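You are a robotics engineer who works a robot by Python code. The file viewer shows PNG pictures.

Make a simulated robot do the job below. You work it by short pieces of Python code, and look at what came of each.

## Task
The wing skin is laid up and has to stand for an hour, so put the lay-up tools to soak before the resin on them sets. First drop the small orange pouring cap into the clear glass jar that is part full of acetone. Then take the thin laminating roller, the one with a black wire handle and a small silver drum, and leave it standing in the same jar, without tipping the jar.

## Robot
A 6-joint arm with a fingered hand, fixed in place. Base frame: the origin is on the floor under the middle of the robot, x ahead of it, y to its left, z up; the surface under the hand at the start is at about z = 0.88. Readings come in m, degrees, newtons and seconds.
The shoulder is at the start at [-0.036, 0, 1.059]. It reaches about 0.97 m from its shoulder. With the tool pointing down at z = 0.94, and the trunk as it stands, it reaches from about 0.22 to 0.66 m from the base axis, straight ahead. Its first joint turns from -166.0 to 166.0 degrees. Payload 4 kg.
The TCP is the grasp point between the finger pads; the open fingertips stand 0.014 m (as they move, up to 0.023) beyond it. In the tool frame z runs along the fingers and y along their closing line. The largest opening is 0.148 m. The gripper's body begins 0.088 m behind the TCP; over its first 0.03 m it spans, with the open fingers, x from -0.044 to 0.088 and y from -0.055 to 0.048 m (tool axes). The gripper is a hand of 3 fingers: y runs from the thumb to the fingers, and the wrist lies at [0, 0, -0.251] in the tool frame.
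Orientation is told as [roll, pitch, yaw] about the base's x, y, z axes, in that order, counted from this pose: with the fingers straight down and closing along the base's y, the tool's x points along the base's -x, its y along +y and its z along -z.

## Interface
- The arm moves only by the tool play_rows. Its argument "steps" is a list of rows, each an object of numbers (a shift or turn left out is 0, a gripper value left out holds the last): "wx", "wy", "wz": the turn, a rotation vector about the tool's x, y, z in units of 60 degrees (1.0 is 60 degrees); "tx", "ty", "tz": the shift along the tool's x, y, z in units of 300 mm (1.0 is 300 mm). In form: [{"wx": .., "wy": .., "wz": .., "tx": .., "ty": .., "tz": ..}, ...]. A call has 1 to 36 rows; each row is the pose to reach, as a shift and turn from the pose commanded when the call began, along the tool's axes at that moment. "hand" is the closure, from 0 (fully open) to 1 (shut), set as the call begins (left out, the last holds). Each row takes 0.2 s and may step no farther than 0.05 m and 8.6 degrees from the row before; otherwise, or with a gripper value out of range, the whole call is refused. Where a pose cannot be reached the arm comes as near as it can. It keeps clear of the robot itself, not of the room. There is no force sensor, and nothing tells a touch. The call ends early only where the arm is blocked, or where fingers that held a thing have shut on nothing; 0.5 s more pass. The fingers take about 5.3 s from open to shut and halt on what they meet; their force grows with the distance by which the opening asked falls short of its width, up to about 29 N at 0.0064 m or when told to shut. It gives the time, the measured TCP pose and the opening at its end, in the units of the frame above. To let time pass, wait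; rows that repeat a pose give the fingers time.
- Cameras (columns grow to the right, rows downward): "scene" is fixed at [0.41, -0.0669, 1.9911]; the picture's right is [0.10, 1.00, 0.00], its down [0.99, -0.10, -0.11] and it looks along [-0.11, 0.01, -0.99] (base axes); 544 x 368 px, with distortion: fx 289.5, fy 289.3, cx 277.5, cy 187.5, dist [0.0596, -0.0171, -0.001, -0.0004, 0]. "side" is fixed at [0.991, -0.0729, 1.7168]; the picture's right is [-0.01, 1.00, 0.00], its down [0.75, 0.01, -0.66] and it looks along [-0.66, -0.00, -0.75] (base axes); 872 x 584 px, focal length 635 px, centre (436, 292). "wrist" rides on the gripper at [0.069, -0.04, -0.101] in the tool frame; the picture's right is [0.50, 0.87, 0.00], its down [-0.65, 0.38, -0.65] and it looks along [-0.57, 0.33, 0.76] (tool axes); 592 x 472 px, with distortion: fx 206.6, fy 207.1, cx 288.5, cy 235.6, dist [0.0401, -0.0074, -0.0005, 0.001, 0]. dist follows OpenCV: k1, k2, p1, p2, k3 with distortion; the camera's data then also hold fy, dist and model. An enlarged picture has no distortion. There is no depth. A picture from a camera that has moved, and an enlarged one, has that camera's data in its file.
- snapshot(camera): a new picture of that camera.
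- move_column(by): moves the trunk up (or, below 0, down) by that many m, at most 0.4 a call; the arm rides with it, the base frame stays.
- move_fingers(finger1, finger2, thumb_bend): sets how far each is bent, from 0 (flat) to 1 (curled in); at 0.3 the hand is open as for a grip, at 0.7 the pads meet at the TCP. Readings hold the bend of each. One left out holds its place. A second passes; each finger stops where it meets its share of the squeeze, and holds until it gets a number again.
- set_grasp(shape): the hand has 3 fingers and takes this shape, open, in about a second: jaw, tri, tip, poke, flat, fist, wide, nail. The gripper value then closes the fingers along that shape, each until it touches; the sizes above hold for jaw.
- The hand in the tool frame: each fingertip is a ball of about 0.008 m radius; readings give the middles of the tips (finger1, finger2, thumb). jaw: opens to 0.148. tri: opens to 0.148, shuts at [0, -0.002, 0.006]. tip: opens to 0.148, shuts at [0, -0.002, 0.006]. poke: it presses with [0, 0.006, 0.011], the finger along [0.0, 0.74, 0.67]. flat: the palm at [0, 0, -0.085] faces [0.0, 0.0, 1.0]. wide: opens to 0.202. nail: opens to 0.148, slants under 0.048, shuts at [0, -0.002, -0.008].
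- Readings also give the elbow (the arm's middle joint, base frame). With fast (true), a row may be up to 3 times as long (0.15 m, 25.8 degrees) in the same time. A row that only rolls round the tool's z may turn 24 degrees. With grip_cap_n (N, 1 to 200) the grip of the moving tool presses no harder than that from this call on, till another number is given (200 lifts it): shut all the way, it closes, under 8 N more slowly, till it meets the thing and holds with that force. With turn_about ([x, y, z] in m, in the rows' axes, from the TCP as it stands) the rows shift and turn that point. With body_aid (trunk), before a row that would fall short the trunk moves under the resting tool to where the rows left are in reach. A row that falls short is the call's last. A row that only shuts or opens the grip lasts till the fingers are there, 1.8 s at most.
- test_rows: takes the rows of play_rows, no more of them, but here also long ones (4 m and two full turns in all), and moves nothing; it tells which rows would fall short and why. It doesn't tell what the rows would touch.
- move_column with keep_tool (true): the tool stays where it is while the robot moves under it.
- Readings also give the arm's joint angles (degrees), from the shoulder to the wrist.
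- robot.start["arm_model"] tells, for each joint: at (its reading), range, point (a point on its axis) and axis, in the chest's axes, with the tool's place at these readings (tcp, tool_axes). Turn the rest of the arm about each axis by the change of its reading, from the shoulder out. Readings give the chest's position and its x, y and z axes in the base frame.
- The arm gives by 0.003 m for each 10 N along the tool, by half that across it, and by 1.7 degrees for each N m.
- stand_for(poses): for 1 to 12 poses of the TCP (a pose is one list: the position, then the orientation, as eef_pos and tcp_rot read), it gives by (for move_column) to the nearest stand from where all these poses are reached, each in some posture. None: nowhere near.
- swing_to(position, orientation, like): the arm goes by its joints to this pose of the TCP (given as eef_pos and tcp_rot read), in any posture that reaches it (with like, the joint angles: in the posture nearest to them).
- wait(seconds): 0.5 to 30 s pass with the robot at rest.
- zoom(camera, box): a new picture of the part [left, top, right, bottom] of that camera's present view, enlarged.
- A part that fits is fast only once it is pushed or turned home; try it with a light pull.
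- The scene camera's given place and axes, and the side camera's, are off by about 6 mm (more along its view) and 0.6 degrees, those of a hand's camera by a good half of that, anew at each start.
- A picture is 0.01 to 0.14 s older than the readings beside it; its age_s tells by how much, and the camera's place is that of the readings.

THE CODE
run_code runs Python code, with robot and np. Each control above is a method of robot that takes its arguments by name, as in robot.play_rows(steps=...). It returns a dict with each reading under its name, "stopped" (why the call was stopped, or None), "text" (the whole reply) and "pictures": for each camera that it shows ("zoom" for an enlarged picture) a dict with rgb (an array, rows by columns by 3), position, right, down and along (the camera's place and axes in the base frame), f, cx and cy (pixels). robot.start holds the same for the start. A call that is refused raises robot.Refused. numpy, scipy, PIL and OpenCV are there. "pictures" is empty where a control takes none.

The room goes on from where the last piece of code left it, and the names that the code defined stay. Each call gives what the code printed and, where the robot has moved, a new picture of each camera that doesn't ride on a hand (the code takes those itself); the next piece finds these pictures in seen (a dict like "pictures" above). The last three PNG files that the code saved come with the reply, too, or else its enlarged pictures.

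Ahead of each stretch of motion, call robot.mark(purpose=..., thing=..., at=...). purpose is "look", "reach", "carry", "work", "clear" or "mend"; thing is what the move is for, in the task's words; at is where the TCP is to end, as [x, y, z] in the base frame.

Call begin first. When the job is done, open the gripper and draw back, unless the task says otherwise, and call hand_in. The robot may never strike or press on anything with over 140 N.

Request:
begin()

```text
The code runs in /workdir/runs/start0.
time_s: 0.0
eef_pos: [0.2762, -0.2925, 1.226]
tcp_rot: [0.0, 0.0, 0.0]
gripper_width: 0.1477
shape: jaw
bend: [0.3, 0.3, 0.3]
fingertips: [[0.0713, 0.0418, 0.006], [-0.0712, 0.0411, 0.006], [0.0, -0.0821, 0.0061]]
joint angles: [51.2, 0.3, 0.0, 80.5, 7.9, 92.8, -140.4]
elbow: [0.0547, -0.0316, 1.4255]
trunk travel left (down, up): [-0.211, 0.106]
chest position: [-0.0668, -0.0005, 1.0644]
chest axes: [[0.9846, 0.0, -0.1747], [0.0, 1.0, 0.0], [0.1747, 0.0, 0.9846]]
at 0 s; pictures: scene, side
```

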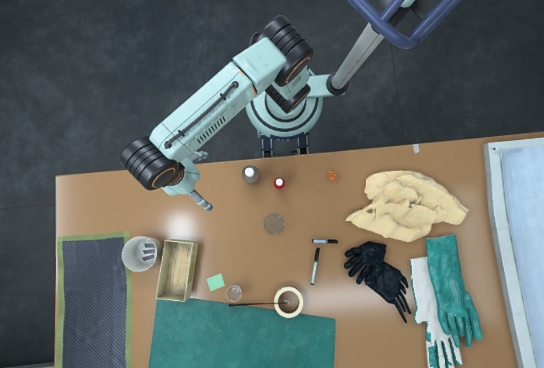

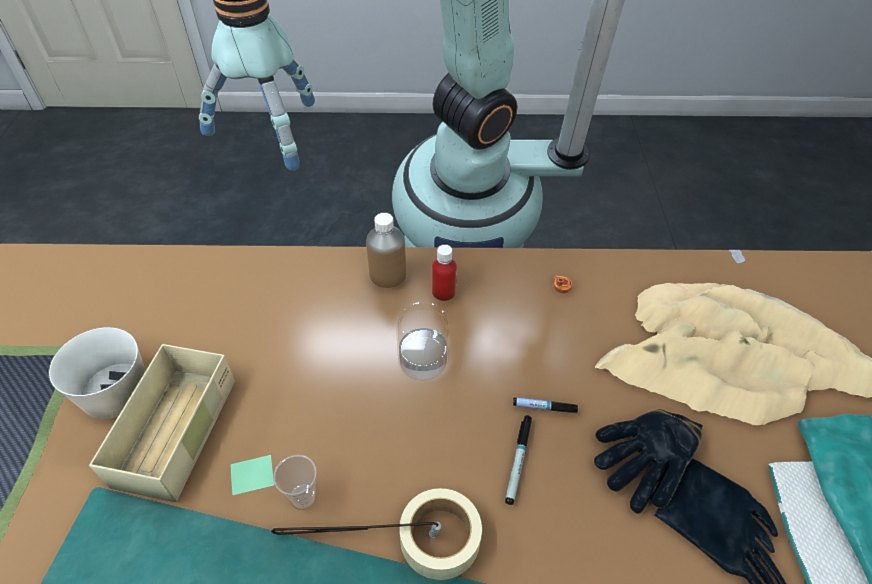

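```python
import json
from PIL import Image
print({k:v for k,v in robot.start.items() if k not in('pictures',)})
for k,p in robot.start['pictures'].items():
    print(k,{a:b for a,b in p.items() if a!='rgb'})
z1=robot.zoom(camera='side',box=[250,460,500,584])
z2=robot.zoom(camera='side',box=[530,260,600,310])
z3=robot.zoom(camera='side',box=[360,280,490,390])
print(z1['text'])
print({a:b for a,b in z1['pictures']['zoom'].items() if a!='rgb'}, z1['pictures']['zoom']['rgb'].shape)
```

```text
{'stopped': None, 'text': 'time_s: 0.0\neef_pos: [0.2762, -0.2925, 1.226]\ntcp_rot: [0.0, 0.0, 0.0]\ngripper_width: 0.1477\nshape: jaw\nbend: [0.3, 0.3, 0.3]\nfingertips: [[0.0713, 0.0418, 0.006], [-0.0712, 0.0411, 0.006], [0.0, -0.0821, 0.0061]]\njoint angles: [51.2, 0.3, 0.0, 80.5, 7.9, 92.8, -140.4]\nelbow: [0.0547, -0.0316, 1.4255]\ntrunk travel left (down, up): [-0.211, 0.106]\nchest position: [-0.0668, -0.0005, 1.0644]\nchest axes: [[0.9846, 0.0, -0.1747], [0.0, 1.0, 0.0], [0.1747, 0.0, 0.9846]]', 'time_s': 0.0, 'eef_pos': [0.2762, -0.2925, 1.226], 'tcp_rot': [0.0, 0.0, 0.0], 'gripper_width': 0.1477, 'shape': 'jaw', 'bend': [0.3, 0.3, 0.3], 'fingertips': [[0.0713, 0.0418, 0.006], [-0.0712, 0.0411, 0.006], [0.0, -0.0821, 0.0061]], 'joint angles': [51.2, 0.3, 0.0, 80.5, 7.9, 92.8, -140.4], 'elbow': [0.0547, -0.0316, 1.4255], 'trunk travel left (down, up)': [-0.211, 0.106], 'chest position': [-0.0668, -0.0005, 1.0644], 'chest axes': [[0.9846, 0.0, -0.1747], [0.0, 1.0, 0.0], [0.1747, 0.0, 0.9846]], 'arm_model': {'at': [51.24, 0.29, 0.0, 80.52, 7.88, 92.8, -140.43], 'range': [[-164.0, 164.0], [-84.0, 118.0], [0.0, 0.0], [2.0, 147.0], [-164.0, 164.0], [-115.0, 115.0], [-172.0, 172.0]], 'point': [[0.03, 0.0, -0.1675], [0.03, 0.0, 0.0], [0.0304, -0.0004, 0.1123], [0.055, -0.0311, 0.3742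], [0.1195, -0.1115, 0.4294], [0.2648, -0.2924, 0.467], [0.2771, -0.2924, 0.3981]], 'axis': [[0.0, 0.0, -1.0], [0.7798, 0.6261, 0.0], [0.0, 0.0, 0.0], [0.7798, 0.6261, 0.0], [0.618, -0.7697, 0.1598], [0.7587, 0.6372, 0.1353], [0.1755, 0.0, -0.9845]], 'slides': [False, False, False, False, False, False, False], 'tcp': [0.3088, -0.2924, 0.2202], 'tool_axes': [[-0.9845, -0.0003, -0.1755], [-0.0003, 1.0, 0.0], [0.1755, 0.0, -0.9845]]}}
scene {'position': array([ 0.41  , -0.0669,  1.9911]), 'right': array([0.0979, 0.9952, 0.    ]), 'down': array([ 0.9888, -0.0972, -0.1131]), 'along': array([-0.1125,  0.0111, -0.9936]), 'f': 289.5, 'cx': 277.5, 'cy': 187.5, 'fy': 289.3, 'dist': array([ 0.0596, -0.0171, -0.001 , -0.0004,  0.    ]), 'model': 'radial', 'age_s': 0.047}
wrist {'position': array([ 0.208 , -0.3304,  1.3276]), 'right': array([-5.005e-01,  8.657e-01,  4.000e-04]), 'down': array([0.6546, 0.3783, 0.6546]), 'along': array([ 0.5666,  0.3279, -0.756 ]), 'f': 206.6, 'cx': 288.5, 'cy': 235.6, 'fy': 207.1, 'dist': array([ 0.0401, -0.0074, -0.0005,  0.001 ,  0.    ]), 'model': 'radial', 'age_s': 0.032}
side {'position': array([ 0.991 , -0.0729,  1.7168]), 'right': array([-0.0074,  1.    ,  0.    ]), 'down': array([ 0.7531,  0.0056, -0.6578]), 'along': array([-0.6578, -0.0049, -0.7532]), 'f': 634.6, 'cx': 436.0, 'cy': 292.0, 'age_s': 0.035}
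3.49 times; it has an f, cx and cy of its own
{'position': array([ 0.991 , -0.0729,  1.7168]), 'right': array([-0.0074,  1.    ,  0.    ]), 'down': array([ 0.7531,  0.0056, -0.6578]), 'along': array([-0.6578, -0.0049, -0.7532]), 'f': 2213.4, 'cx': 648.8, 'cy': -434.5, 'age_s': 0.035} (584, 872, 3)
at 0 s; pictures: 002_zoom.png, 003_zoom.png, 004_zoom.png
```

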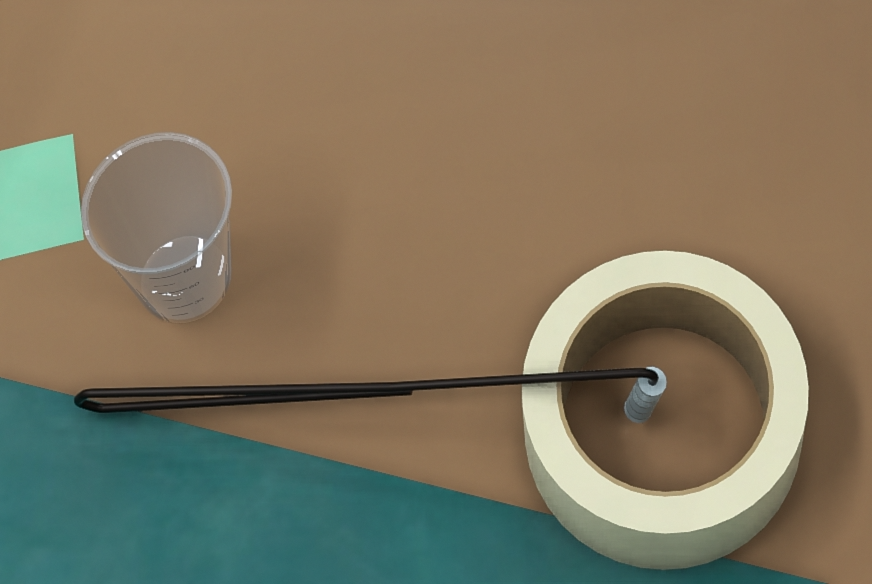

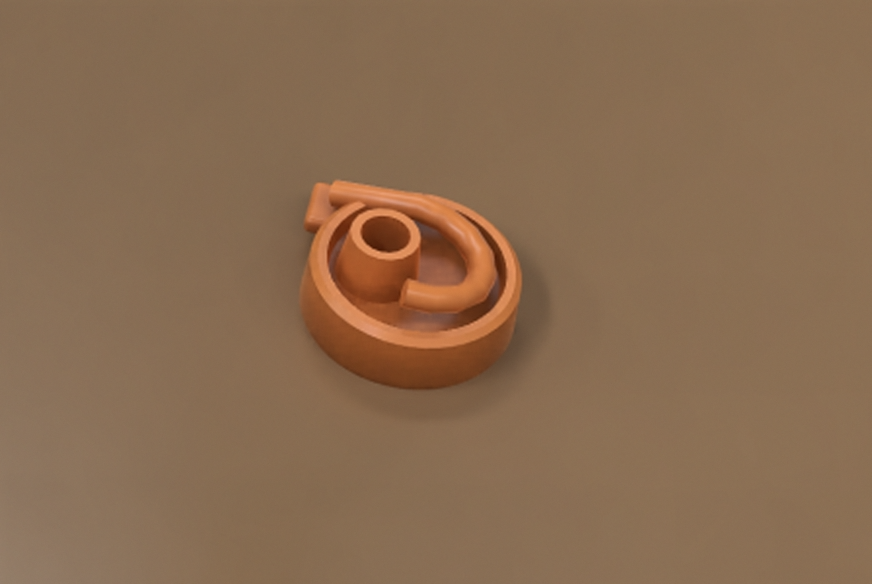

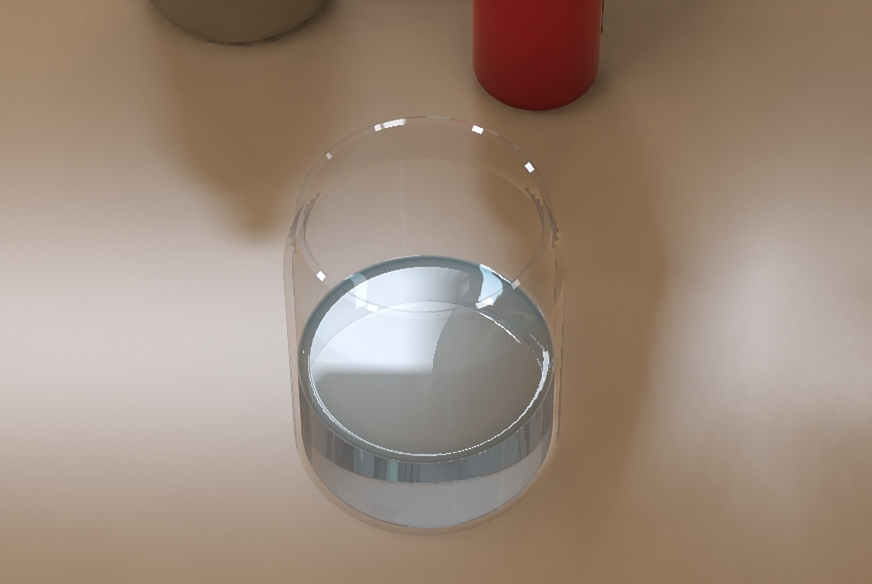

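```python
z4=robot.zoom(camera='scene',box=[218,268,314,332])
z5=robot.zoom(camera='scene',box=[312,162,352,189])
z6=robot.zoom(camera='scene',box=[229,160,319,245])
for z in (z1,z2,z3,z4,z5,z6):
    print(z['text'],{a:b for a,b in z['pictures']['zoom'].items() if a in('f','cx','cy')}, z['pictures']['zoom']['rgb'].shape)
```

```text
3.49 times; it has an f, cx and cy of its own {'f': 2213.4, 'cx': 648.8, 'cy': -434.5} (584, 872, 3)
11.68 times; it has an f, cx and cy of its own {'f': 7412.0, 'cx': -1070.7, 'cy': 373.8} (584, 872, 3)
5.31 times; it has an f, cx and cy of its own {'f': 3369.1, 'cx': 494.4, 'cy': 63.7} (584, 872, 3)
5.70 times; it has an f, cx and cy of its own {'f': 1650.2, 'cx': 336.8, 'cy': -449.9} (371, 544, 3)
13.66 times; it has an f, cx and cy of its own {'f': 3954.6, 'cx': -470.4, 'cy': 349.1} (371, 544, 3)
4.37 times; it has an f, cx and cy of its own {'f': 1264.8, 'cx': 286.9, 'cy': 120.1} (371, 544, 3)
at 0 s; pictures: 005_zoom.png, 006_zoom.png, 007_zoom.png
```

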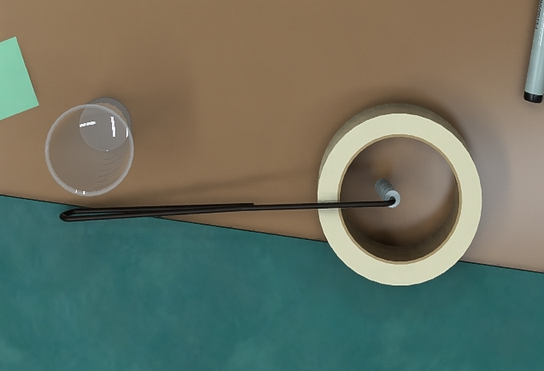

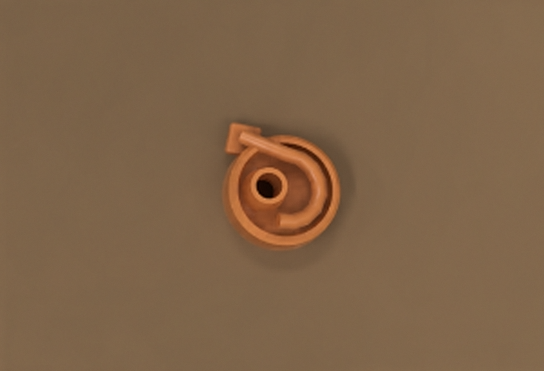

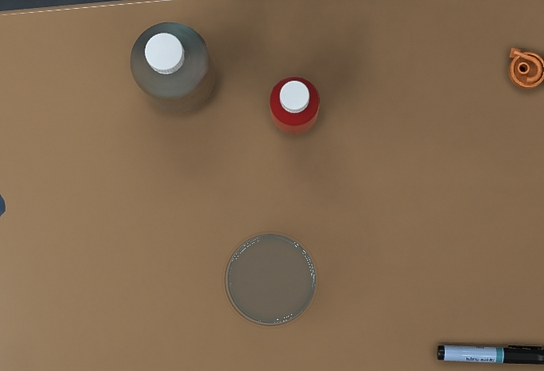

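```python
import cv2
from scipy.spatial.transform import Rotation as Rot
np.set_printoptions(precision=4,suppress=True,linewidth=160)
def P(z): 
    return list(z['pictures'].values())[0] if 'pictures' in z else z
def ray(p,u,v):
    p=P(p)
    if 'dist' in p and p.get('dist') is not None:
        K=np.array([[p['f'],0,p['cx']],[0,p.get('fy',p['f']),p['cy']],[0,0,1]])
        x,y=cv2.undistortPoints(np.array([[[u,v]]],float),K,np.array(p['dist'],float))[0,0]
    else:
        x=(u-p['cx'])/p['f'];y=(v-p['cy'])/p['f']
    d=np.array(p['right'])*x+np.array(p['down'])*y+np.array(p['along'])
    return np.array(p['position'],float),d/np.linalg.norm(d)
def onz(p,u,v,z):
    o,d=ray(p,u,v);return o+d*(z-o[2])/d[2]
def tri(*obs):
    A=np.zeros((3,3));b=np.zeros(3);rs=[ray(*o) for o in obs]
    for o,d in rs:
        M=np.eye(3)-np.outer(d,d);A+=M;b+=M@o
    x=np.linalg.solve(A,b)
    return x,[ (np.eye(3)-np.outer(d,d))@(x-o) for o,d in rs]
def proj(p,X):
    p=P(p);d=np.array(X,float)-p['position']
    x=d@p['right']/(d@p['along']);y=d@p['down']/(d@p['along'])
    if p.get('dist') is not None:
        k1,k2,p1,p2,k3=p['dist'];r2=x*x+y*y;s=1+k1*r2+k2*r2**2+k3*r2**3
        x,y=x*s+2*p1*x*y+p2*(r2+2*x*x),y*s+p1*(r2+2*y*y)+2*p2*x*y
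    return np.stack([p['cx']+p['f']*x,p['cy']+p.get('fy',p['f'])*y],-1)
print('spout',tri((z2,385,233),(z5,268,185)))
print('cap rim ctr',tri((z2,415,270),(z5,285,190)))
print('cap tab',tri((z2,333,191),(z5,242,137)))
print('roller end',tri((z1,76,401),(z4,60,216)))
print('roller weld end',tri((z1,412,392),(z4,253,205)))
print('drum top',tri((z1,652,380),(z4,393,199)))
print('drum bot',tri((z1,638,409),(z4,383,188)))
print('tape top',tri((z1,665,390),(z4,400,199)))
print('cup top',tri((z1,158,202),(z4,89,149)))
print('note corner',tri((z1,73,134),(z4,16,37)))
print('jar top',tri((z3,424,214),(z6,271,279)))
s=robot.start['pictures']
print('redcap',tri((s['side'],444.5,250),(z6,294,95)))
print('greycap',tri((s['side'],384,219),(z6,164,50)))
Image.fromarray(s['wrist']['rgb']).save('w0.png')
za=robot.zoom(camera='side',box=[265,505,375,555])
zb=robot.zoom(camera='side',box=[355,495,465,565])
zc=robot.zoom(camera='scene',box=[224,290,269,320])
zd=robot.zoom(camera='scene',box=[255,287,300,317])
def sv(z,n): Image.fromarray(P(z)['rgb']).save(n)
Image.fromarray(np.vstack([P(za)['rgb'],P(zb)['rgb']])).save('a.png')
Image.fromarray(np.vstack([P(zc)['rgb'],P(zd)['rgb']])).save('b.png')
print(P(zc)['rgb'].shape)
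```

```text
spout (array([0.2627, 0.1426, 0.9169]), [array([0.0006, 0.0084, 0.0016]), array([-0.0006, -0.0084, -0.0016])])
cap rim ctr (array([0.2636, 0.1483, 0.9099]), [array([0.0006, 0.0087, 0.0017]), array([-0.0006, -0.0087, -0.0017])])
cap tab (array([0.2477, 0.1382, 0.9096]), [array([0.0006, 0.0088, 0.0016]), array([-0.0006, -0.0088, -0.0016])])
roller end (array([ 0.6918, -0.2764,  0.9111]), [array([-0.0008,  0.0065, -0.0014]), array([ 0.0008, -0.0065,  0.0014])])
roller weld end (array([ 0.6928, -0.1535,  0.9247]), [array([-0.0003,  0.0064, -0.0006]), array([ 0.0003, -0.0064,  0.0006])])
drum top (array([ 0.6935, -0.067 ,  0.9392]), [array([-0.0001,  0.007 ,  0.    ]), array([ 0.0001, -0.007 , -0.    ])])
drum bot (array([ 0.6936, -0.0722,  0.9118]), [array([-0.0001,  0.0068, -0.    ]), array([ 0.0001, -0.0068,  0.    ])])
tape top (array([ 0.6952, -0.0625,  0.9344]), [array([-0.0001,  0.0068,  0.0001]), array([ 0.0001, -0.0068, -0.0001])])
cup top (array([ 0.6405, -0.2456,  0.9657]), [array([-0.0007,  0.0064, -0.0012]), array([ 0.0007, -0.0064,  0.0012])])
note corner (array([ 0.5814, -0.2987,  0.9001]), [array([-0.0009,  0.0072, -0.0016]), array([ 0.0009, -0.0072,  0.0016])])
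jar top (array([ 0.4205, -0.0883,  1.0015]), [array([-0.0002,  0.008 , -0.0001]), array([ 0.0002, -0.008 ,  0.0001])])
redcap (array([ 0.279 , -0.0565,  1.0031]), [array([-0.0001,  0.0082,  0.0002]), array([ 0.0001, -0.0082, -0.0002])])
greycap (array([ 0.2384, -0.1532,  1.0311]), [array([-0.0004,  0.0082, -0.0006]), array([ 0.0004, -0.0082,  0.0006])])
(371, 544, 3)
at 0 s; pictures: w0.png, a.png, b.png
```

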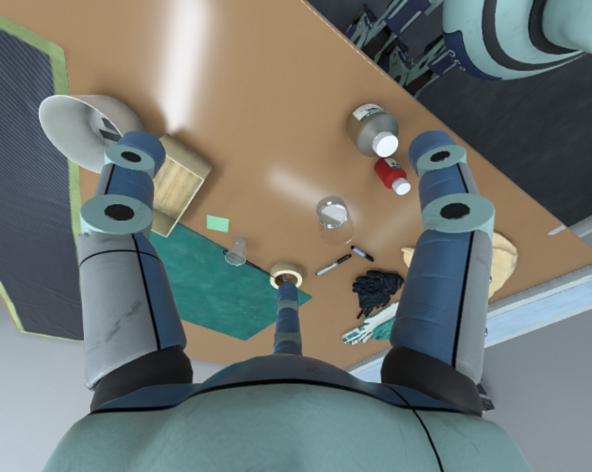

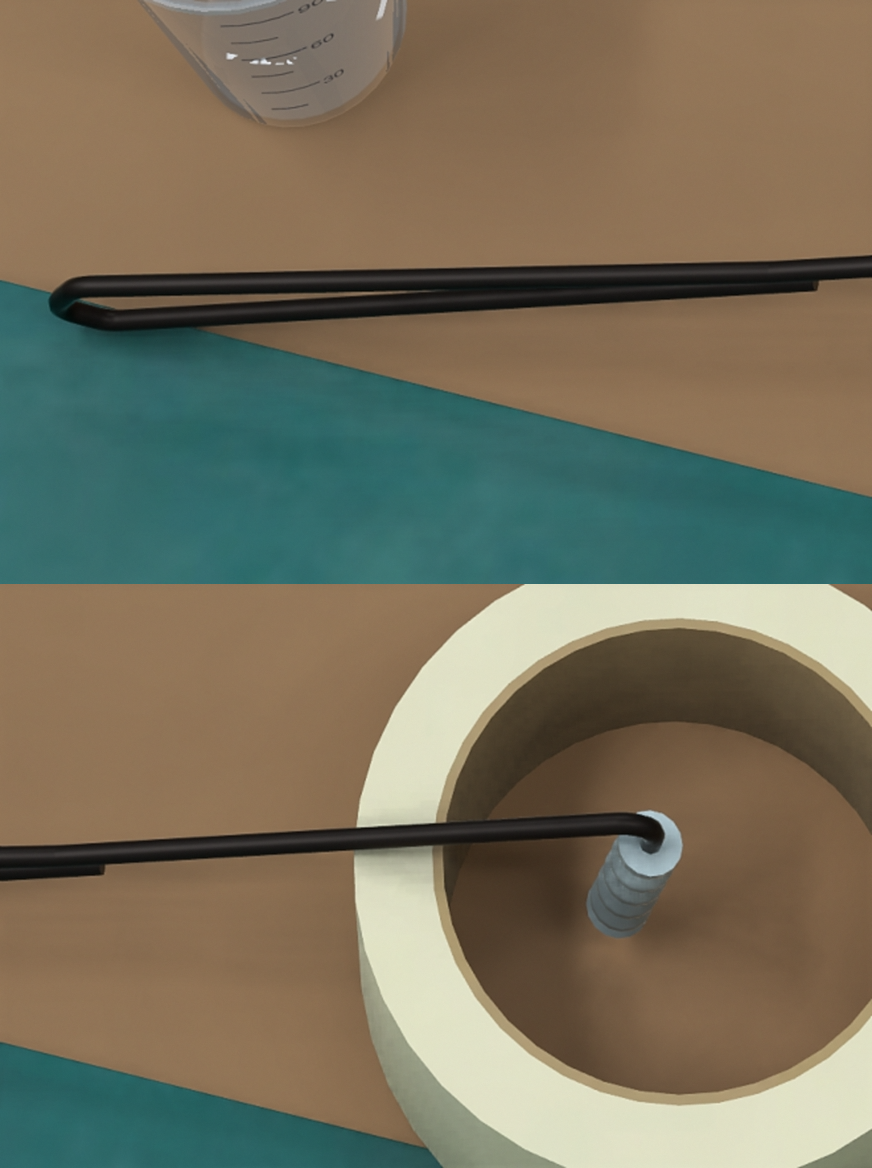

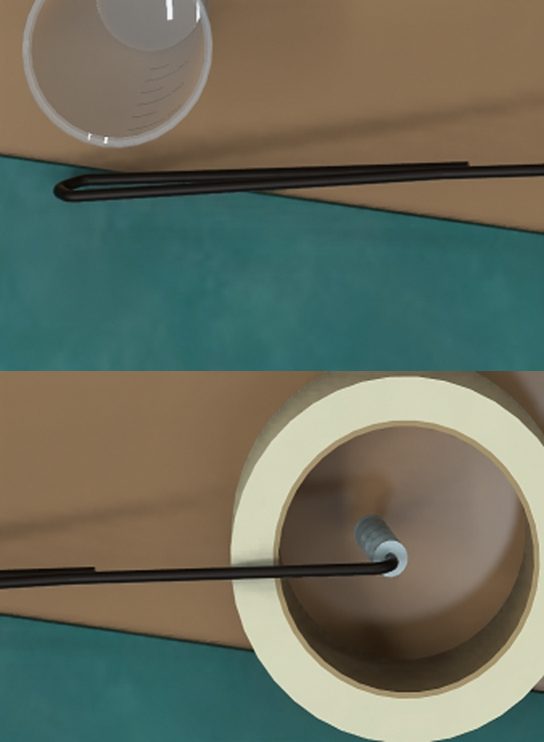

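```python
zh=robot.zoom(camera='side',box=[160,40,360,180])
zh2=robot.zoom(camera='scene',box=[140,140,240,220])
zw=robot.zoom(camera='wrist',box=[190,100,430,300])
for z in (zh,zh2,zw): print(z['text'],{a:b for a,b in P(z).items() if a in('f','cx','cy')}, P(z)['rgb'].shape)
print(robot.stand_for(poses=[[0.263,0.148,0.90,0,0,0]])['text'])
for yaw in (90,-90):
    print(robot.stand_for(poses=[[0.693,-0.205,0.915,0,0,yaw]])['text'])
```

```text
4.17 times; it has an f, cx and cy of its own {'f': 2647.1, 'cx': 1170.2, 'cy': 1051.2} (584, 872, 3)
4.65 times; it has an f, cx and cy of its own {'f': 1346.6, 'cx': 674.5, 'cy': 220.2} (371, 544, 3)
2.42 times; it has an f, cx and cy of its own {'f': 499.5, 'cx': 246.3, 'cy': 321.4} (476, 592, 3)
by: 0.0
by: None
by: None
at 0 s; pictures: scene, side, 012_zoom.png, 013_zoom.png, 014_zoom.png
```

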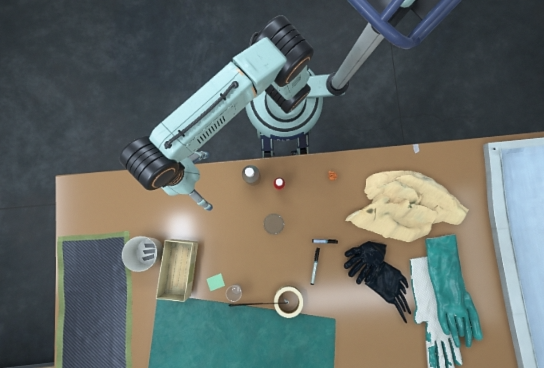

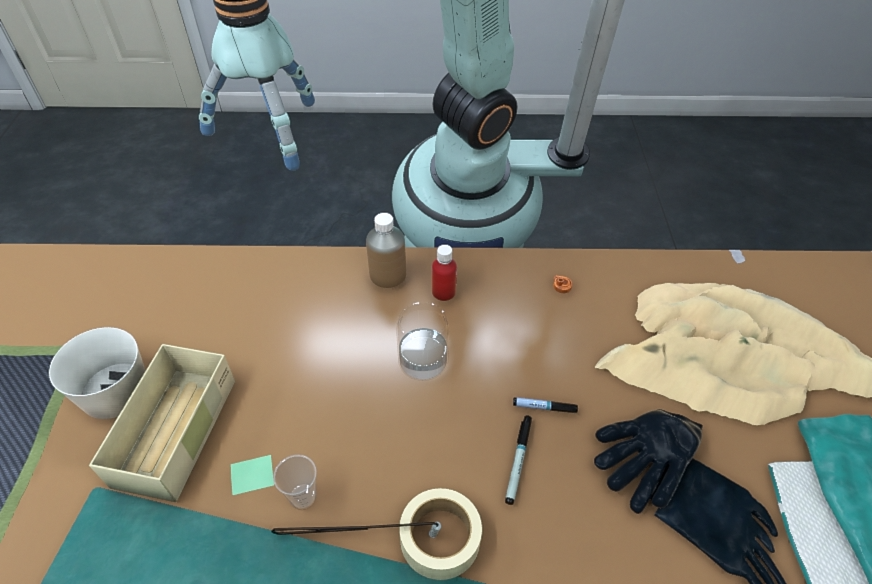

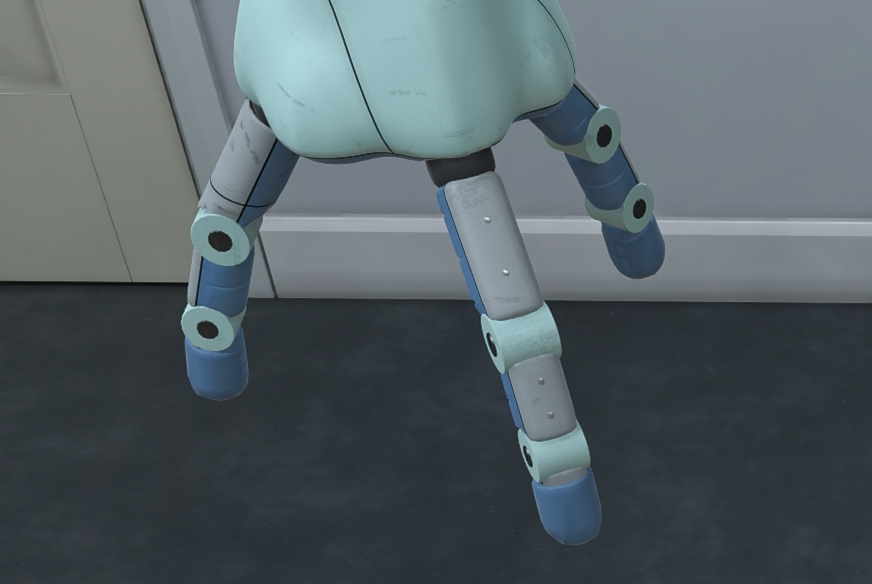

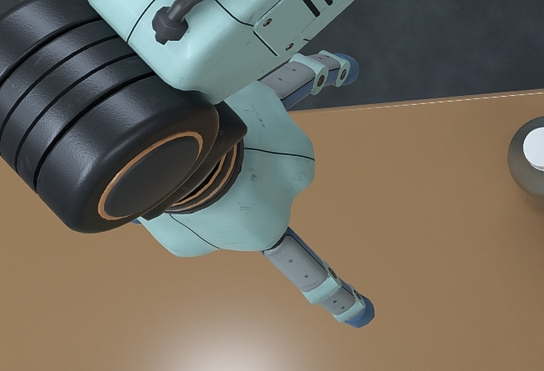

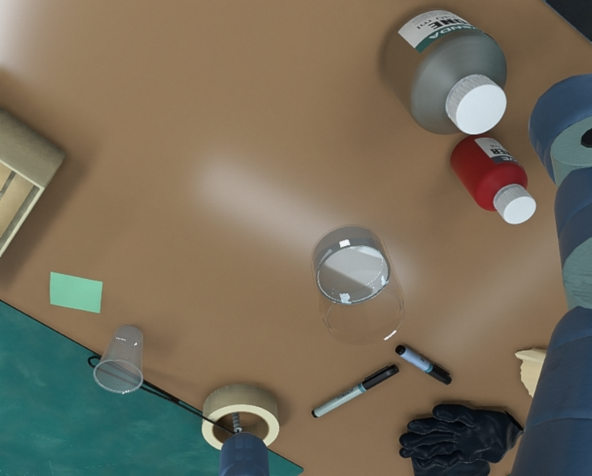

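```python
R0=np.diag([-1.,1,-1])
def Rof(rpy): return Rot.from_euler('xyz',rpy,degrees=True).as_matrix()@R0
def rpyof(R): return Rot.from_matrix(R@R0.T).as_euler('xyz',degrees=True)
st=robot.start
def tips(r): return np.array(r['eef_pos'])+np.array(r['fingertips'])@Rof(r['tcp_rot']).T
print(tips(st))
print(proj(zh,tips(st)),proj(zh2,tips(st)),proj(s['wrist'],tips(st)))
am=st['arm_model']
def fk(q,chest=None,allp=False):
    cp,ca=chest if chest is not None else (st['chest position'],st['chest axes'])
    C=np.array(ca).T;cp=np.array(cp)
    R=np.eye(3);t=np.zeros(3);pts=[]
    for i in range(7):
        a=np.array(am['axis'][i]);p=np.array(am['point'][i])
        pts.append(cp+C@(R@p+t))
        if np.linalg.norm(a)<.5: continue
        Ri=Rot.from_rotvec(a/np.linalg.norm(a)*np.radians(q[i]-am['at'][i])).as_matrix()
        t=t+R@(p-Ri@p);R=R@Ri
    pos=cp+C@(R@np.array(am['tcp'])+t);RR=C@R@np.array(am['tool_axes']).T
    return (pos,RR,pts) if allp else (pos,RR)
print(fk(am['at'],allp=True))
from scipy.optimize import least_squares
idx=[0,1,3,4,5,6]
lo=np.array([am['range'][i][0] for i in idx]);hi=np.array([am['range'][i][1] for i in idx])
def ik(pos,R,q0,chest=None):
    def full(x):
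        q=np.zeros(7);q[idx]=x;return q
    def f(x):
        p,RR=fk(full(x),chest)
        return np.r_[(p-pos)*1000,Rot.from_matrix(RR@R.T).as_rotvec()*200]
    r=least_squares(f,np.clip(np.array(q0,float)[idx],lo+.01,hi-.01),bounds=(lo,hi))
    return full(r.x),np.linalg.norm(r.fun)
for lean in (0,3,5,8,10,12,15,20,25):
    R=Rot.from_euler('y',-lean,degrees=True).as_matrix()@Rof([0,0,-90])
    R=Rot.from_euler('x',9,degrees=True).as_matrix()@R
    pos=[0.695,-0.205,0.91]
    print(lean,R[:,2],robot.stand_for(poses=[list(pos)+list(rpyof(R))])['text'],ik(pos,R,[15,40,0,40,0,90,-90]))
```

```text
[[ 0.2049 -0.2507  1.22  ]
 [ 0.3474 -0.2514  1.22  ]
 [ 0.2762 -0.3746  1.2199]]
[[659.9136 261.3269]
 [594.1904 524.3832]
 [242.6765 384.231 ]] [[327.2486  53.0275]
 [343.1706 295.7161]
 [121.7319 193.9392]] [[429.6111 150.7192]
 [286.9332 292.1243]
 [143.8211 150.2159]]
(array([ 0.2757, -0.2929,  1.2273]), array([[-1.    , -0.0003,  0.0008],
       [-0.0003,  1.    ,  0.    ],
       [-0.0008,  0.0001, -1.    ]]), [array([-0.0665, -0.0005,  0.8942]), array([-0.0373, -0.0005,  1.0592]), array([-0.0172, -0.0009,  1.1697]), array([ 0.0527, -0.0316,  1.4232]), array([ 0.1259, -0.112 ,  1.4663]), array([ 0.2755, -0.2929,  1.4779]), array([ 0.2756, -0.2929,  1.408 ])])
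0 [ 0.      0.1564 -0.9877] by: None (array([ 19.1646,  67.134 ,   0.    ,  12.087 ,  12.0042,  86.5809, -18.4112]), np.float64(33.80950425775458))
3 [ 0.0523  0.1562 -0.9863] by: None (array([ 19.4648,  67.1829,   0.    ,  12.0869,  12.9712,  85.5001, -18.6699]), np.float64(25.99084066541368))
5 [ 0.0872  0.1558 -0.9839] by: None (array([ 19.6668,  67.223 ,   0.    ,  12.0863,  13.6278,  84.7787, -18.8702]), np.float64(20.78151804053188))
8 [ 0.1392  0.1549 -0.9781] by: None (array([ 19.9735,  67.2939,   0.    ,  12.0871,  14.6347,  83.6939, -19.215 ]), np.float64(12.974666807920322))
10 [ 0.1736  0.1541 -0.9727] by: None (array([ 20.1809,  67.3493,   0.    ,  12.0873,  15.3232,  82.9692, -19.476 ]), np.float64(7.776360333066218))
12 [ 0.2079  0.153  -0.9661] by: None (array([ 20.3912,  67.4112,   0.    ,  12.088 ,  16.0277,  82.2429, -19.7636]), np.float64(2.5843340604321217))
15 [ 0.2588  0.1511 -0.954 ] by: 0.1 (array([ 20.7053,  59.1907,   0.    ,  29.4814,  17.8528,  71.3396, -23.0584]), np.float64(3.391238447736345e-13))
20 [ 0.342   0.147  -0.9281] by: 0.1 (array([ 21.2114,  52.3046,   0.    ,  44.593 ,  21.6928,  59.2406, -27.6325]), np.float64(6.847625134332485e-12))
25 [ 0.4226  0.1418 -0.8951] by: 0.1 (array([ 21.6921,  48.0725,   0.    ,  54.5571,  26.6878,  49.8749, -32.8431]), np.float64(1.859290104388936e-13))
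at 0 s; pictures: scene, side
```

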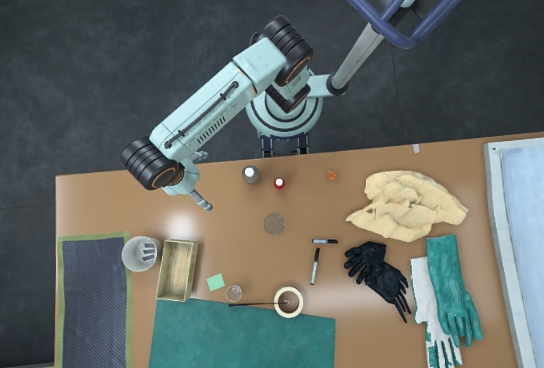

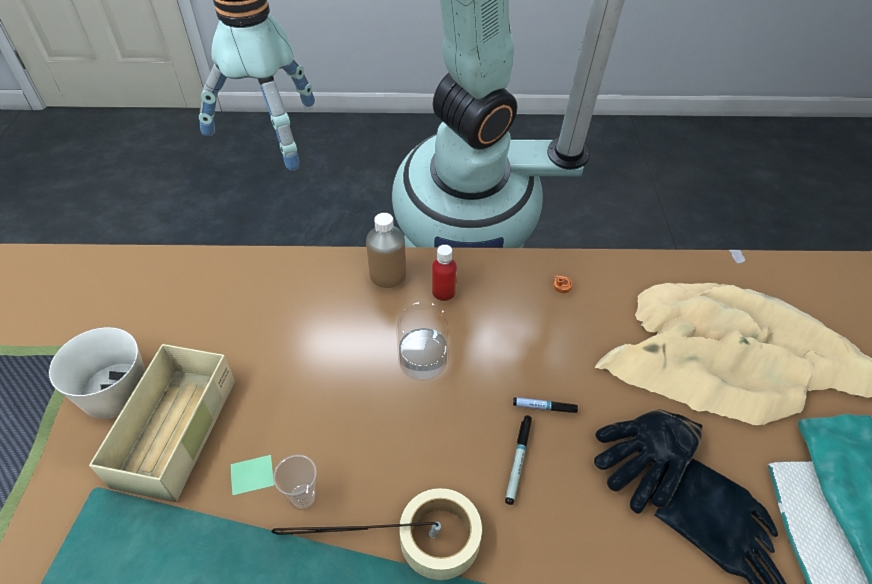

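```python
def zat(cam,X,half,base=None):
    p=base if base is not None else s[cam]
    u,v=proj(p,X);H,W=p['rgb'].shape[:2]
    hv=half*H/W
    u=np.clip(u,half,W-half);v=np.clip(v,hv,H-hv)
    return P(robot.zoom(camera=cam,box=[int(round(u-half)),int(round(v-hv)),int(round(u+half)),int(round(v+hv))]))
note=[0.61,-0.325,0.89]
n1=zat('side',note,70);n2=zat('scene',note,30);n3=zat('wrist',note,40)
for i,n in enumerate((n1,n2,n3)): sv(n,f'n{i}.png')
```

```text
at 0 s; pictures: n0.png, n1.png, n2.png
```

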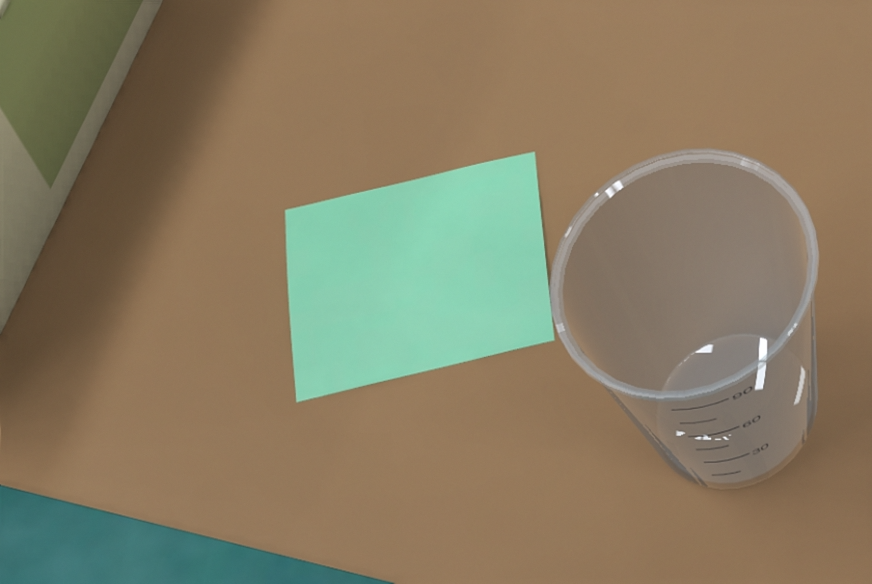

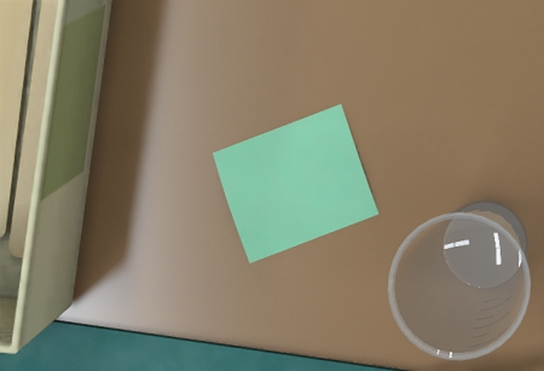

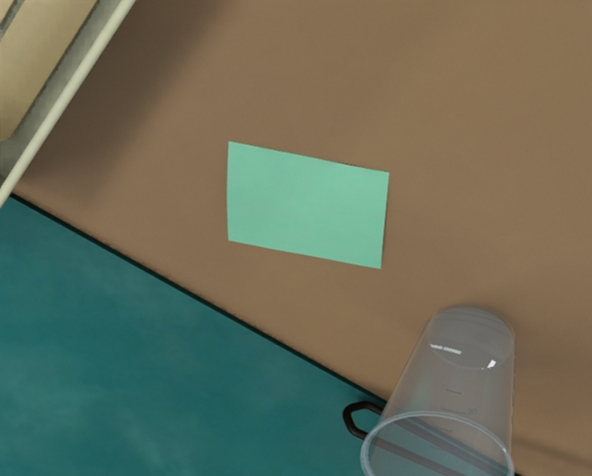

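```python
c=[0.26,-0.105,1.01]
b1=zat('side',c,70);b2=zat('scene',c,30);b3=zat('wrist',c,50)
for i,n in enumerate((b1,b2,b3)): sv(n,f'n{i}.png')
```

```text
at 0 s; pictures: n0.png, n1.png, n2.png
```

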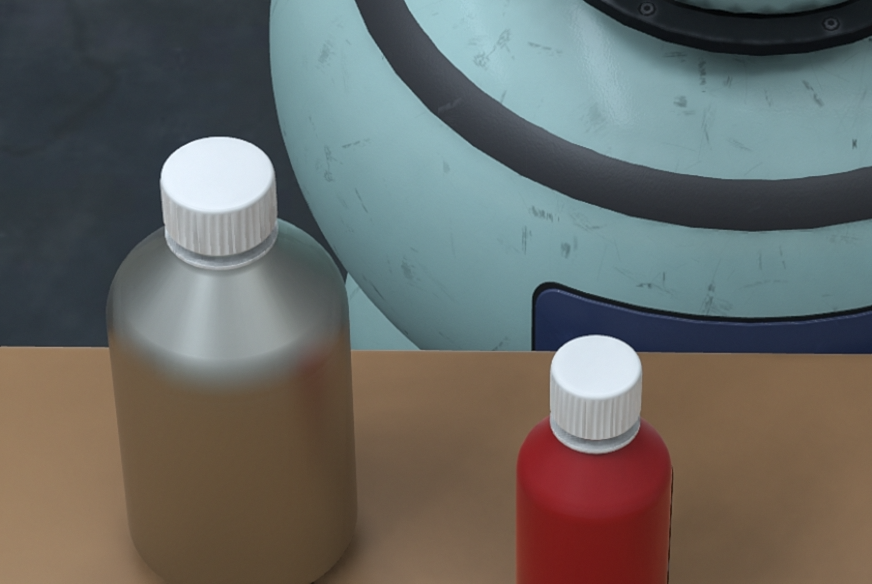

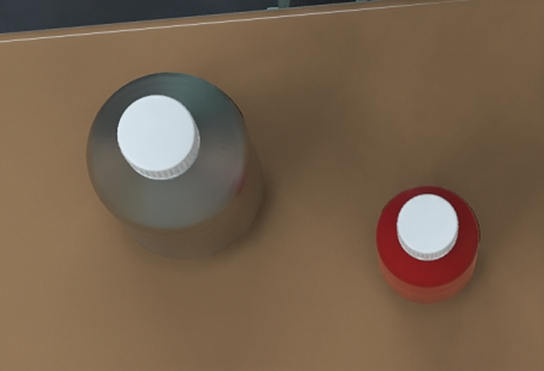

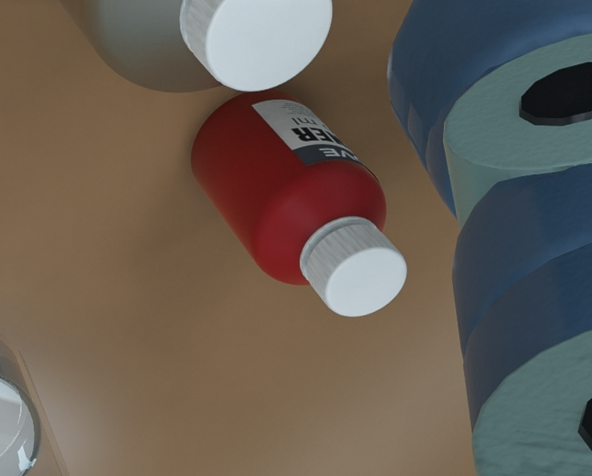

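```python
c=[0.54,0.06,0.895]
m1=zat('side',c,90);m2=zat('scene',c,45);m3=zat('wrist',[0.48,-0.02,0.9],62)
for i,n in enumerate((m1,m2,m3)): sv(n,f'n{i}.png')
```

```text
at 0 s; pictures: n0.png, n1.png, n2.png
```

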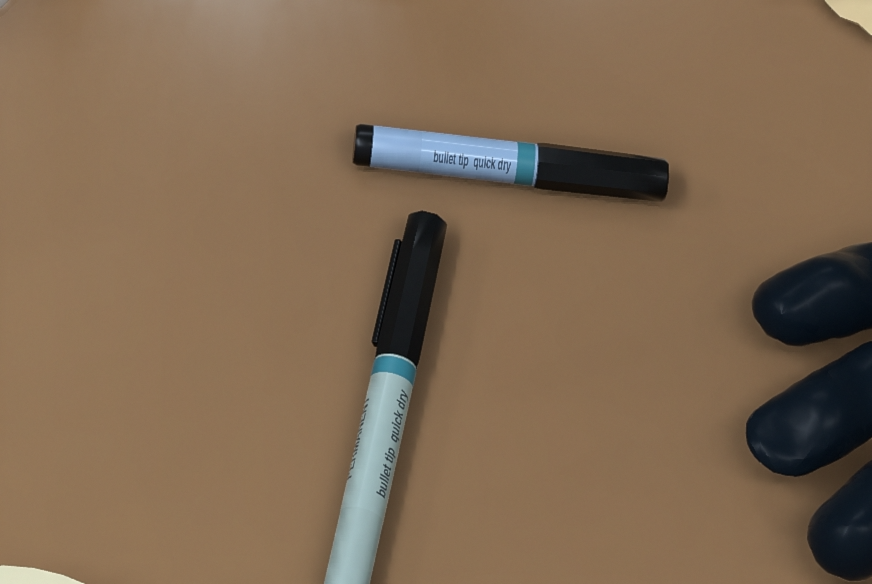

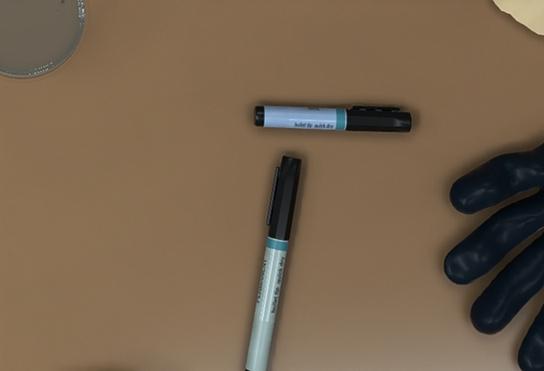

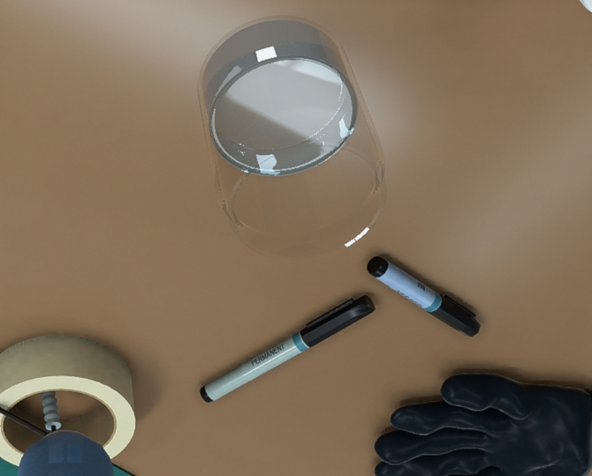

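```python
# observations: name -> list of (camname, pic, u, v, sigma_px)
OBS={
'n_a':[('side',n1,285.5,210,1),('scene',n2,213,153.5,1),('wrist',n3,229,141.5,1)],
'n_b':[('side',n1,534.5,152,1),('scene',n2,341.5,104,1),('wrist',n3,389,172.5,1)],
'n_c':[('side',n1,554,340,1.5),('scene',n2,378.5,213.5,1),('wrist',n3,380.5,268.5,1)],
'n_d':[('side',n1,296.5,402,1),('scene',n2,250,263,1),('wrist',n3,228.5,240.5,1)],
'grey':[('side',b1,218,174.5,1.5),('scene',b2,156.5,132.5,1.5),('wrist',P(zw),481,108.5,1)],
'red':[('side',b1,596,367,1.5),('scene',b2,428,223.5,1.5),('wrist',b3,366,282,1.5)],
'mk':[('side',m1,354,144.5,1.5),('scene',m2,254.5,116,1),('wrist',m3,376,265,2)],
'mk2':[('side',m1,667,180,2),('scene',m2,411,122,1.5)],
'spout':[('side',P(z2),385,233.5,2),('scene',P(z5),268.5,185,1.5)],
'cup':[('side',n1,685,274.5,1.5),('scene',n2,459.5,285.5,1.5),('wrist',P(zw),118,376.5,1)],
'drumtop':[('side',P(zb),650,843-584,2),('scene',P(zd),390,558-371,1.5)],
'f1':[('side',P(zh),639,254,3),('scene',P(zh2),346,66,2.5)],
'f2':[('side',P(zh),573,518,3),('scene',P(zh2),361,313,2.5)],
'f3':[('side',P(zh),218,375,3)],
}
KNOWN=dict(zip(('f1','f2','f3'),tips(st)))
def corr(p,c):
    p=dict(P(p));M=np.array([p['right'],p['down'],p['along']]).T
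    M2=M@Rot.from_rotvec(c[3:]).as_matrix()
    p['position']=np.array(p['position'])+M@c[:3];p['right'],p['down'],p['along']=M2.T
    return p
CAL={}
def BA(verbose=True):
    names=[n for n in OBS if n not in KNOWN];cams=['side','scene','wrist']
    x0=np.r_[np.zeros(18),np.concatenate([tri(*[o[1:4] for o in OBS[n]])[0] for n in names])]
    sg=np.r_[[.004,.004,.007],[np.radians(.45)]*3]
    def f(x):
        C={c:x[6*i:6*i+6] for i,c in enumerate(cams)}
        r=[C['side']/sg,C['scene']/sg,C['wrist']/sg/.55]
        for n in OBS:
            X=KNOWN[n] if n in KNOWN else x[18+3*names.index(n):21+3*names.index(n)]
            for c,p,u,v,sig in OBS[n]:
                r.append((proj(corr(p,C[c]),X)-[u,v])/sig)
        return np.concatenate(r)
    r=least_squares(f,x0,x_scale=.005)
    cov=np.linalg.inv(r.jac.T@r.jac);sd=np.sqrt(np.diag(cov))
    for i,c in enumerate(cams): CAL[c]=r.x[6*i:6*i+6]; print(c,CAL[c][:3],np.degrees(CAL[c][3:]))
    PT={n:r.x[18+3*i:21+3*i] for i,n in enumerate(names)}
    if verbose:
        for i,n in enumerate(names): print(n,PT[n],sd[18+3*i:21+3*i])
    print('rms',np.sqrt(np.mean(r.fun**2)),np.abs(r.fun).max())
    return PT
PT=BA()
S=lambda p:corr(p,CAL['side']);C_=lambda p:corr(p,CAL['scene']);Wc=lambda p:corr(p,CAL['wrist'])
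print('jar top',tri((S(z3),424,214),(C_(z6),271,279),(Wc(m3),305,200)))
print('liq',tri((S(z3),426,359),(C_(z6),271,279),(Wc(m3),283,116)))
print('jar bottom front',onz(S(z3),428,535,0.885))
print('rim w',onz(S(z3),295,214,1.0),onz(S(z3),553,214,1.0))
print('roller end',tri((S(z1),76,401),(C_(z4),60,216),(Wc(n3),343,415)))
print('roller weld end',tri((S(z1),412,392),(C_(z4),253,205)))
print('drum bot',tri((S(z1),638,409),(C_(z4),383,188)))
print('tape top',tri((S(z1),665,390),(C_(z4),400,199)))
print('cap rim ctr',tri((S(z2),415,270),(C_(z5),285,190)))
print('cap tab',tri((S(z2),333,191),(C_(z5),242,137)))
```

```text
side [ 0.0012 -0.0002  0.0053] [-0.053   0.2853 -0.0655]
scene [-0.003  -0.0039 -0.0008] [ 0.4215 -0.4652 -0.3193]
wrist [ 0.0004  0.0005 -0.0005] [ 0.0509 -0.1018  0.1695]
n_a [ 0.5862 -0.3576  0.8821] [0.0018 0.0017 0.0025]
n_b [ 0.5714 -0.3042  0.8817] [0.0018 0.0016 0.0024]
n_c [ 0.6161 -0.2921  0.8816] [0.0019 0.0017 0.0025]
n_d [ 0.6308 -0.3455  0.8819] [0.002  0.0018 0.0025]
grey [ 0.2239 -0.1568  1.0159] [0.0015 0.0011 0.0019]
red [ 0.264  -0.0579  0.9862] [0.0015 0.0014 0.0021]
mk [0.4844 0.0453 0.8869] [0.002  0.0021 0.0026]
mk2 [0.4968 0.1406 0.8878] [0.0023 0.0025 0.0031]
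spout [0.2458 0.1449 0.8964] [0.0021 0.0024 0.0029]
cup [ 0.6324 -0.2497  0.9496] [0.0019 0.0016 0.0022]
drumtop [ 0.6853 -0.0684  0.92  ] [0.0023 0.002  0.0024]
rms 0.33786908971376817 1.04984228089902
jar top (array([ 0.408 , -0.0908,  0.9838]), [array([ 0.0007, -0.    , -0.0005]), array([-0.0004, -0.0009,  0.    ]), array([-0.0002,  0.0009,  0.0005])])
liq (array([ 0.4083, -0.091 ,  0.9176]), [array([ 0.0001, -0.0001, -0.0001]), array([-0.0003,  0.0002, -0.    ]), array([ 0.0002, -0.0001,  0.0001])])
jar bottom front [ 0.4474 -0.09    0.885 ]
rim w [ 0.4202 -0.1252  1.    ] [ 0.4196 -0.0555  1.    ]
roller end (array([ 0.6841, -0.2809,  0.8948]), [array([-0.0003, -0.0002,  0.0002]), array([0.0006, 0.0001, 0.0001]), array([-0.0003,  0.0001, -0.0003])])
roller weld end (array([ 0.6847, -0.1561,  0.9067]), [array([ 0.    , -0.0003,  0.    ]), array([-0.    ,  0.0003, -0.    ])])
drum bot (array([ 0.6853, -0.0735,  0.893 ]), [array([-0., -0.,  0.]), array([ 0.,  0., -0.])])
tape top (array([ 0.687 , -0.0636,  0.9162]), [array([0.    , 0.0001, 0.    ]), array([-0.    , -0.0001, -0.    ])])
cap rim ctr (array([0.2467, 0.1506, 0.8892]), [array([0.    , 0.0002, 0.    ]), array([-0.    , -0.0002, -0.    ])])
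cap tab (array([0.2304, 0.1403, 0.8888]), [array([0.    , 0.0002, 0.    ]), array([-0.    , -0.0002, -0.    ])])
at 0 s; pictures: none, as the robot has not moved
```

```python
from scipy.spatial.transform import Slerp
from scipy.interpolate import PchipInterpolator, BSpline
CMD=[np.array(st['eef_pos'],float),Rof(st['tcp_rot'])]
def rows(poses,base=None):
    p0,R0_=base if base is not None else CMD
    out=[]
    for p,R in poses:
        t=R0_.T@(np.array(p)-p0)/0.3
        w=np.degrees(Rot.from_matrix(R0_.T@R).as_rotvec())/60
        out.append(dict(wx=float(w[0]),wy=float(w[1]),wz=float(w[2]),tx=float(t[0]),ty=float(t[1]),tz=float(t[2])))
    return out
def Rx(a): return Rot.from_euler('x',a,degrees=True).as_matrix()
def Ry(a): return Rot.from_euler('y',a,degrees=True).as_matrix()
def Rz(a): return Rot.from_euler('z',a,degrees=True).as_matrix()
q=am['at']
for yaw in (4,124,-116):
  for p in ([0.2467,0.1506,1.1],[0.2467,0.1506,0.895],[0.408,-0.091,1.01]):
    print(yaw,p,ik(np.array(p),Rof([0,0,yaw]),[0,10,0,100,0,70,0]))
for yaw in (4,124,-116):
    R=Rof([0,0,yaw])
    print(yaw,robot.test_rows(steps=rows([([0.2467,0.1506,1.1],R),([0.2467,0.1506,0.895],R),([0.2467,0.1506,1.03],R),([0.408,-0.091,1.01],R)]))['text'])
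for yaw in (90,-90):
  for lean in (5,10,15,20):
    R=Rx(9)@Ry(-lean)@Rof([0,0,yaw])
    print(yaw,lean,robot.test_rows(steps=rows([([0.45,-0.15,1.1],R),([0.67,-0.2,0.98],R),([0.684,-0.198,0.903],R)]))['text'])
```

```text
4 [0.2467, 0.1506, 1.1] (array([-33.4452, -16.8406,   0.    , 118.5224,  -5.8765,  69.9997, -58.9434]), np.float64(9.120210244187481e-14))
4 [0.2467, 0.1506, 0.895] (array([-29.7293,   2.0123,   0.    , 137.4733,  -9.3725,  32.1074, -56.6882]), np.float64(3.3961775309496834e-13))
4 [0.408, -0.091, 1.01] (array([  12.6555,    6.1515,    0.    ,  105.47  ,    2.5757,   58.5867, -107.8071]), np.float64(1.0220122621778423e-12))
124 [0.2467, 0.1506, 1.1] (array([-28.6363, -17.0891,   0.    , 118.5722,  -1.2714,  69.5938, 172.    ]), np.float64(17.32302940794586))
124 [0.2467, 0.1506, 0.895] (array([-26.1598,   1.8207,   0.    , 137.4983,  -1.7656,  31.6835, 172.    ]), np.float64(13.53663950846481))
124 [0.408, -0.091, 1.01] (array([ 12.6563,   6.1481,   0.    , 105.4748,   2.5789,  58.5847, 132.1904]), np.float64(3.874743040182977e-13))
-116 [0.2467, 0.1506, 1.1] (array([-33.4427, -16.844 ,   0.    , 118.5255,  -5.8733,  69.9998,  61.053 ]), np.float64(1.8877720931512744e-11))
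-116 [0.2467, 0.1506, 0.895] (array([-29.7268,   2.0097,   0.    , 137.4769,  -9.3672,  32.106 ,  63.305 ]), np.float64(2.456024384827134e-12))
-116 [0.408, -0.091, 1.01] (array([ 12.6588,   6.1506,   0.    , 105.4715,   2.5784,  58.5883,  12.1882]), np.float64(2.6769464930661086e-13))
4 would fall short: row 1, 2, 3, 4 (row 1: the arm would meet the robot's body; short by 0.284 m and 2.0 degrees; another posture of the arm reaches the last pose; with body_aid the robot looks for a place from which the rows are in reach)
fingertips at the last pose, as now bent (base frame): [[0.335, -0.055, 1.005], [0.476, -0.045, 1.005], [0.414, -0.173, 1.005]]
124 would fall short: row 1, 2, 3, 4 (row 1: the arm would meet the robot's body; short by 0.285 m and 76.0 degrees; another posture of the arm reaches the last pose; with body_aid the robot looks for a place from which the rows are in reach)
fingertips at the last pose, as now bent (base frame): [[0.414, -0.173, 1.005], [0.335, -0.055, 1.005], [0.476, -0.045, 1.005]]
-116 would fall short: row 1, 2, 3, 4 (row 1: the arm would meet the robot's body; short by 0.284 m and 71.0 degrees; another posture of the arm reaches the last pose; with body_aid the robot looks for a place from which the rows are in reach)
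fingertips at the last pose, as now bent (base frame): [[0.476, -0.045, 1.005], [0.414, -0.173, 1.005], [0.335, -0.055, 1.005]]
90 5 would fall short: row 1, 2, 3 (row 1: joint 6 at its end (1 is at the shoulder); short by 0.123 m and 44.0 degrees; the last pose is in reach with the trunk moved by 0.1 m; with body_aid the robot looks for a place from which the rows are in reach)
fingertips at the last pose, as now bent (base frame): [[0.644, -0.266, 0.884], [0.644, -0.126, 0.906], [0.767, -0.198, 0.906]]
90 10 would fall short: row 1, 2, 3 (row 1: joint 6 at its end (1 is at the shoulder); short by 0.129 m and 46.0 degrees; another posture of the arm reaches the last pose; with body_aid the robot looks for a place from which the rows are in reach)
fingertips at the last pose, as now bent (base frame): [[0.645, -0.266, 0.88], [0.645, -0.126, 0.902], [0.766, -0.199, 0.913]]
90 15 would fall short: row 1, 2, 3 (row 1: joint 6 at its end (1 is at the shoulder); short by 0.13 m and 46.0 degrees; another posture of the arm reaches the last pose; with body_aid the robot looks for a place from which the rows are in reach)
fingertips at the last pose, as now bent (base frame): [[0.647, -0.265, 0.877], [0.647, -0.125, 0.899], [0.765, -0.2, 0.92]]
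90 20 would fall short: row 1, 2, 3 (row 1: joint 6 at its end (1 is at the shoulder); short by 0.132 m and 47.0 degrees; another posture of the arm reaches the last pose; with body_aid the robot looks for a place from which the rows are in reach)
fingertips at the last pose, as now bent (base frame): [[0.648, -0.265, 0.874], [0.648, -0.125, 0.896], [0.764, -0.201, 0.926]]
-90 5 would fall short: row 2, 3 (row 2: the arm is stretched; short by 0.029 m and 0.0 degrees; the last pose is in reach with the trunk moved by 0.1 m; with body_aid the robot looks for a place from which the rows are in reach)
fingertips at the last pose, as now bent (base frame): [[0.726, -0.127, 0.913], [0.726, -0.268, 0.891], [0.603, -0.196, 0.891]]
-90 10 every row is in reach
fingertips at the last pose, as now bent (base frame): [[0.726, -0.128, 0.917], [0.726, -0.268, 0.894], [0.605, -0.195, 0.884]]
-90 15 every row is in reach
fingertips at the last pose, as now bent (base frame): [[0.726, -0.128, 0.92], [0.726, -0.269, 0.898], [0.607, -0.194, 0.878]]
-90 20 every row is in reach
fingertips at the last pose, as now bent (base frame): [[0.725, -0.129, 0.924], [0.725, -0.269, 0.901], [0.61, -0.193, 0.871]]
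at 0 s; pictures: scene, side
```

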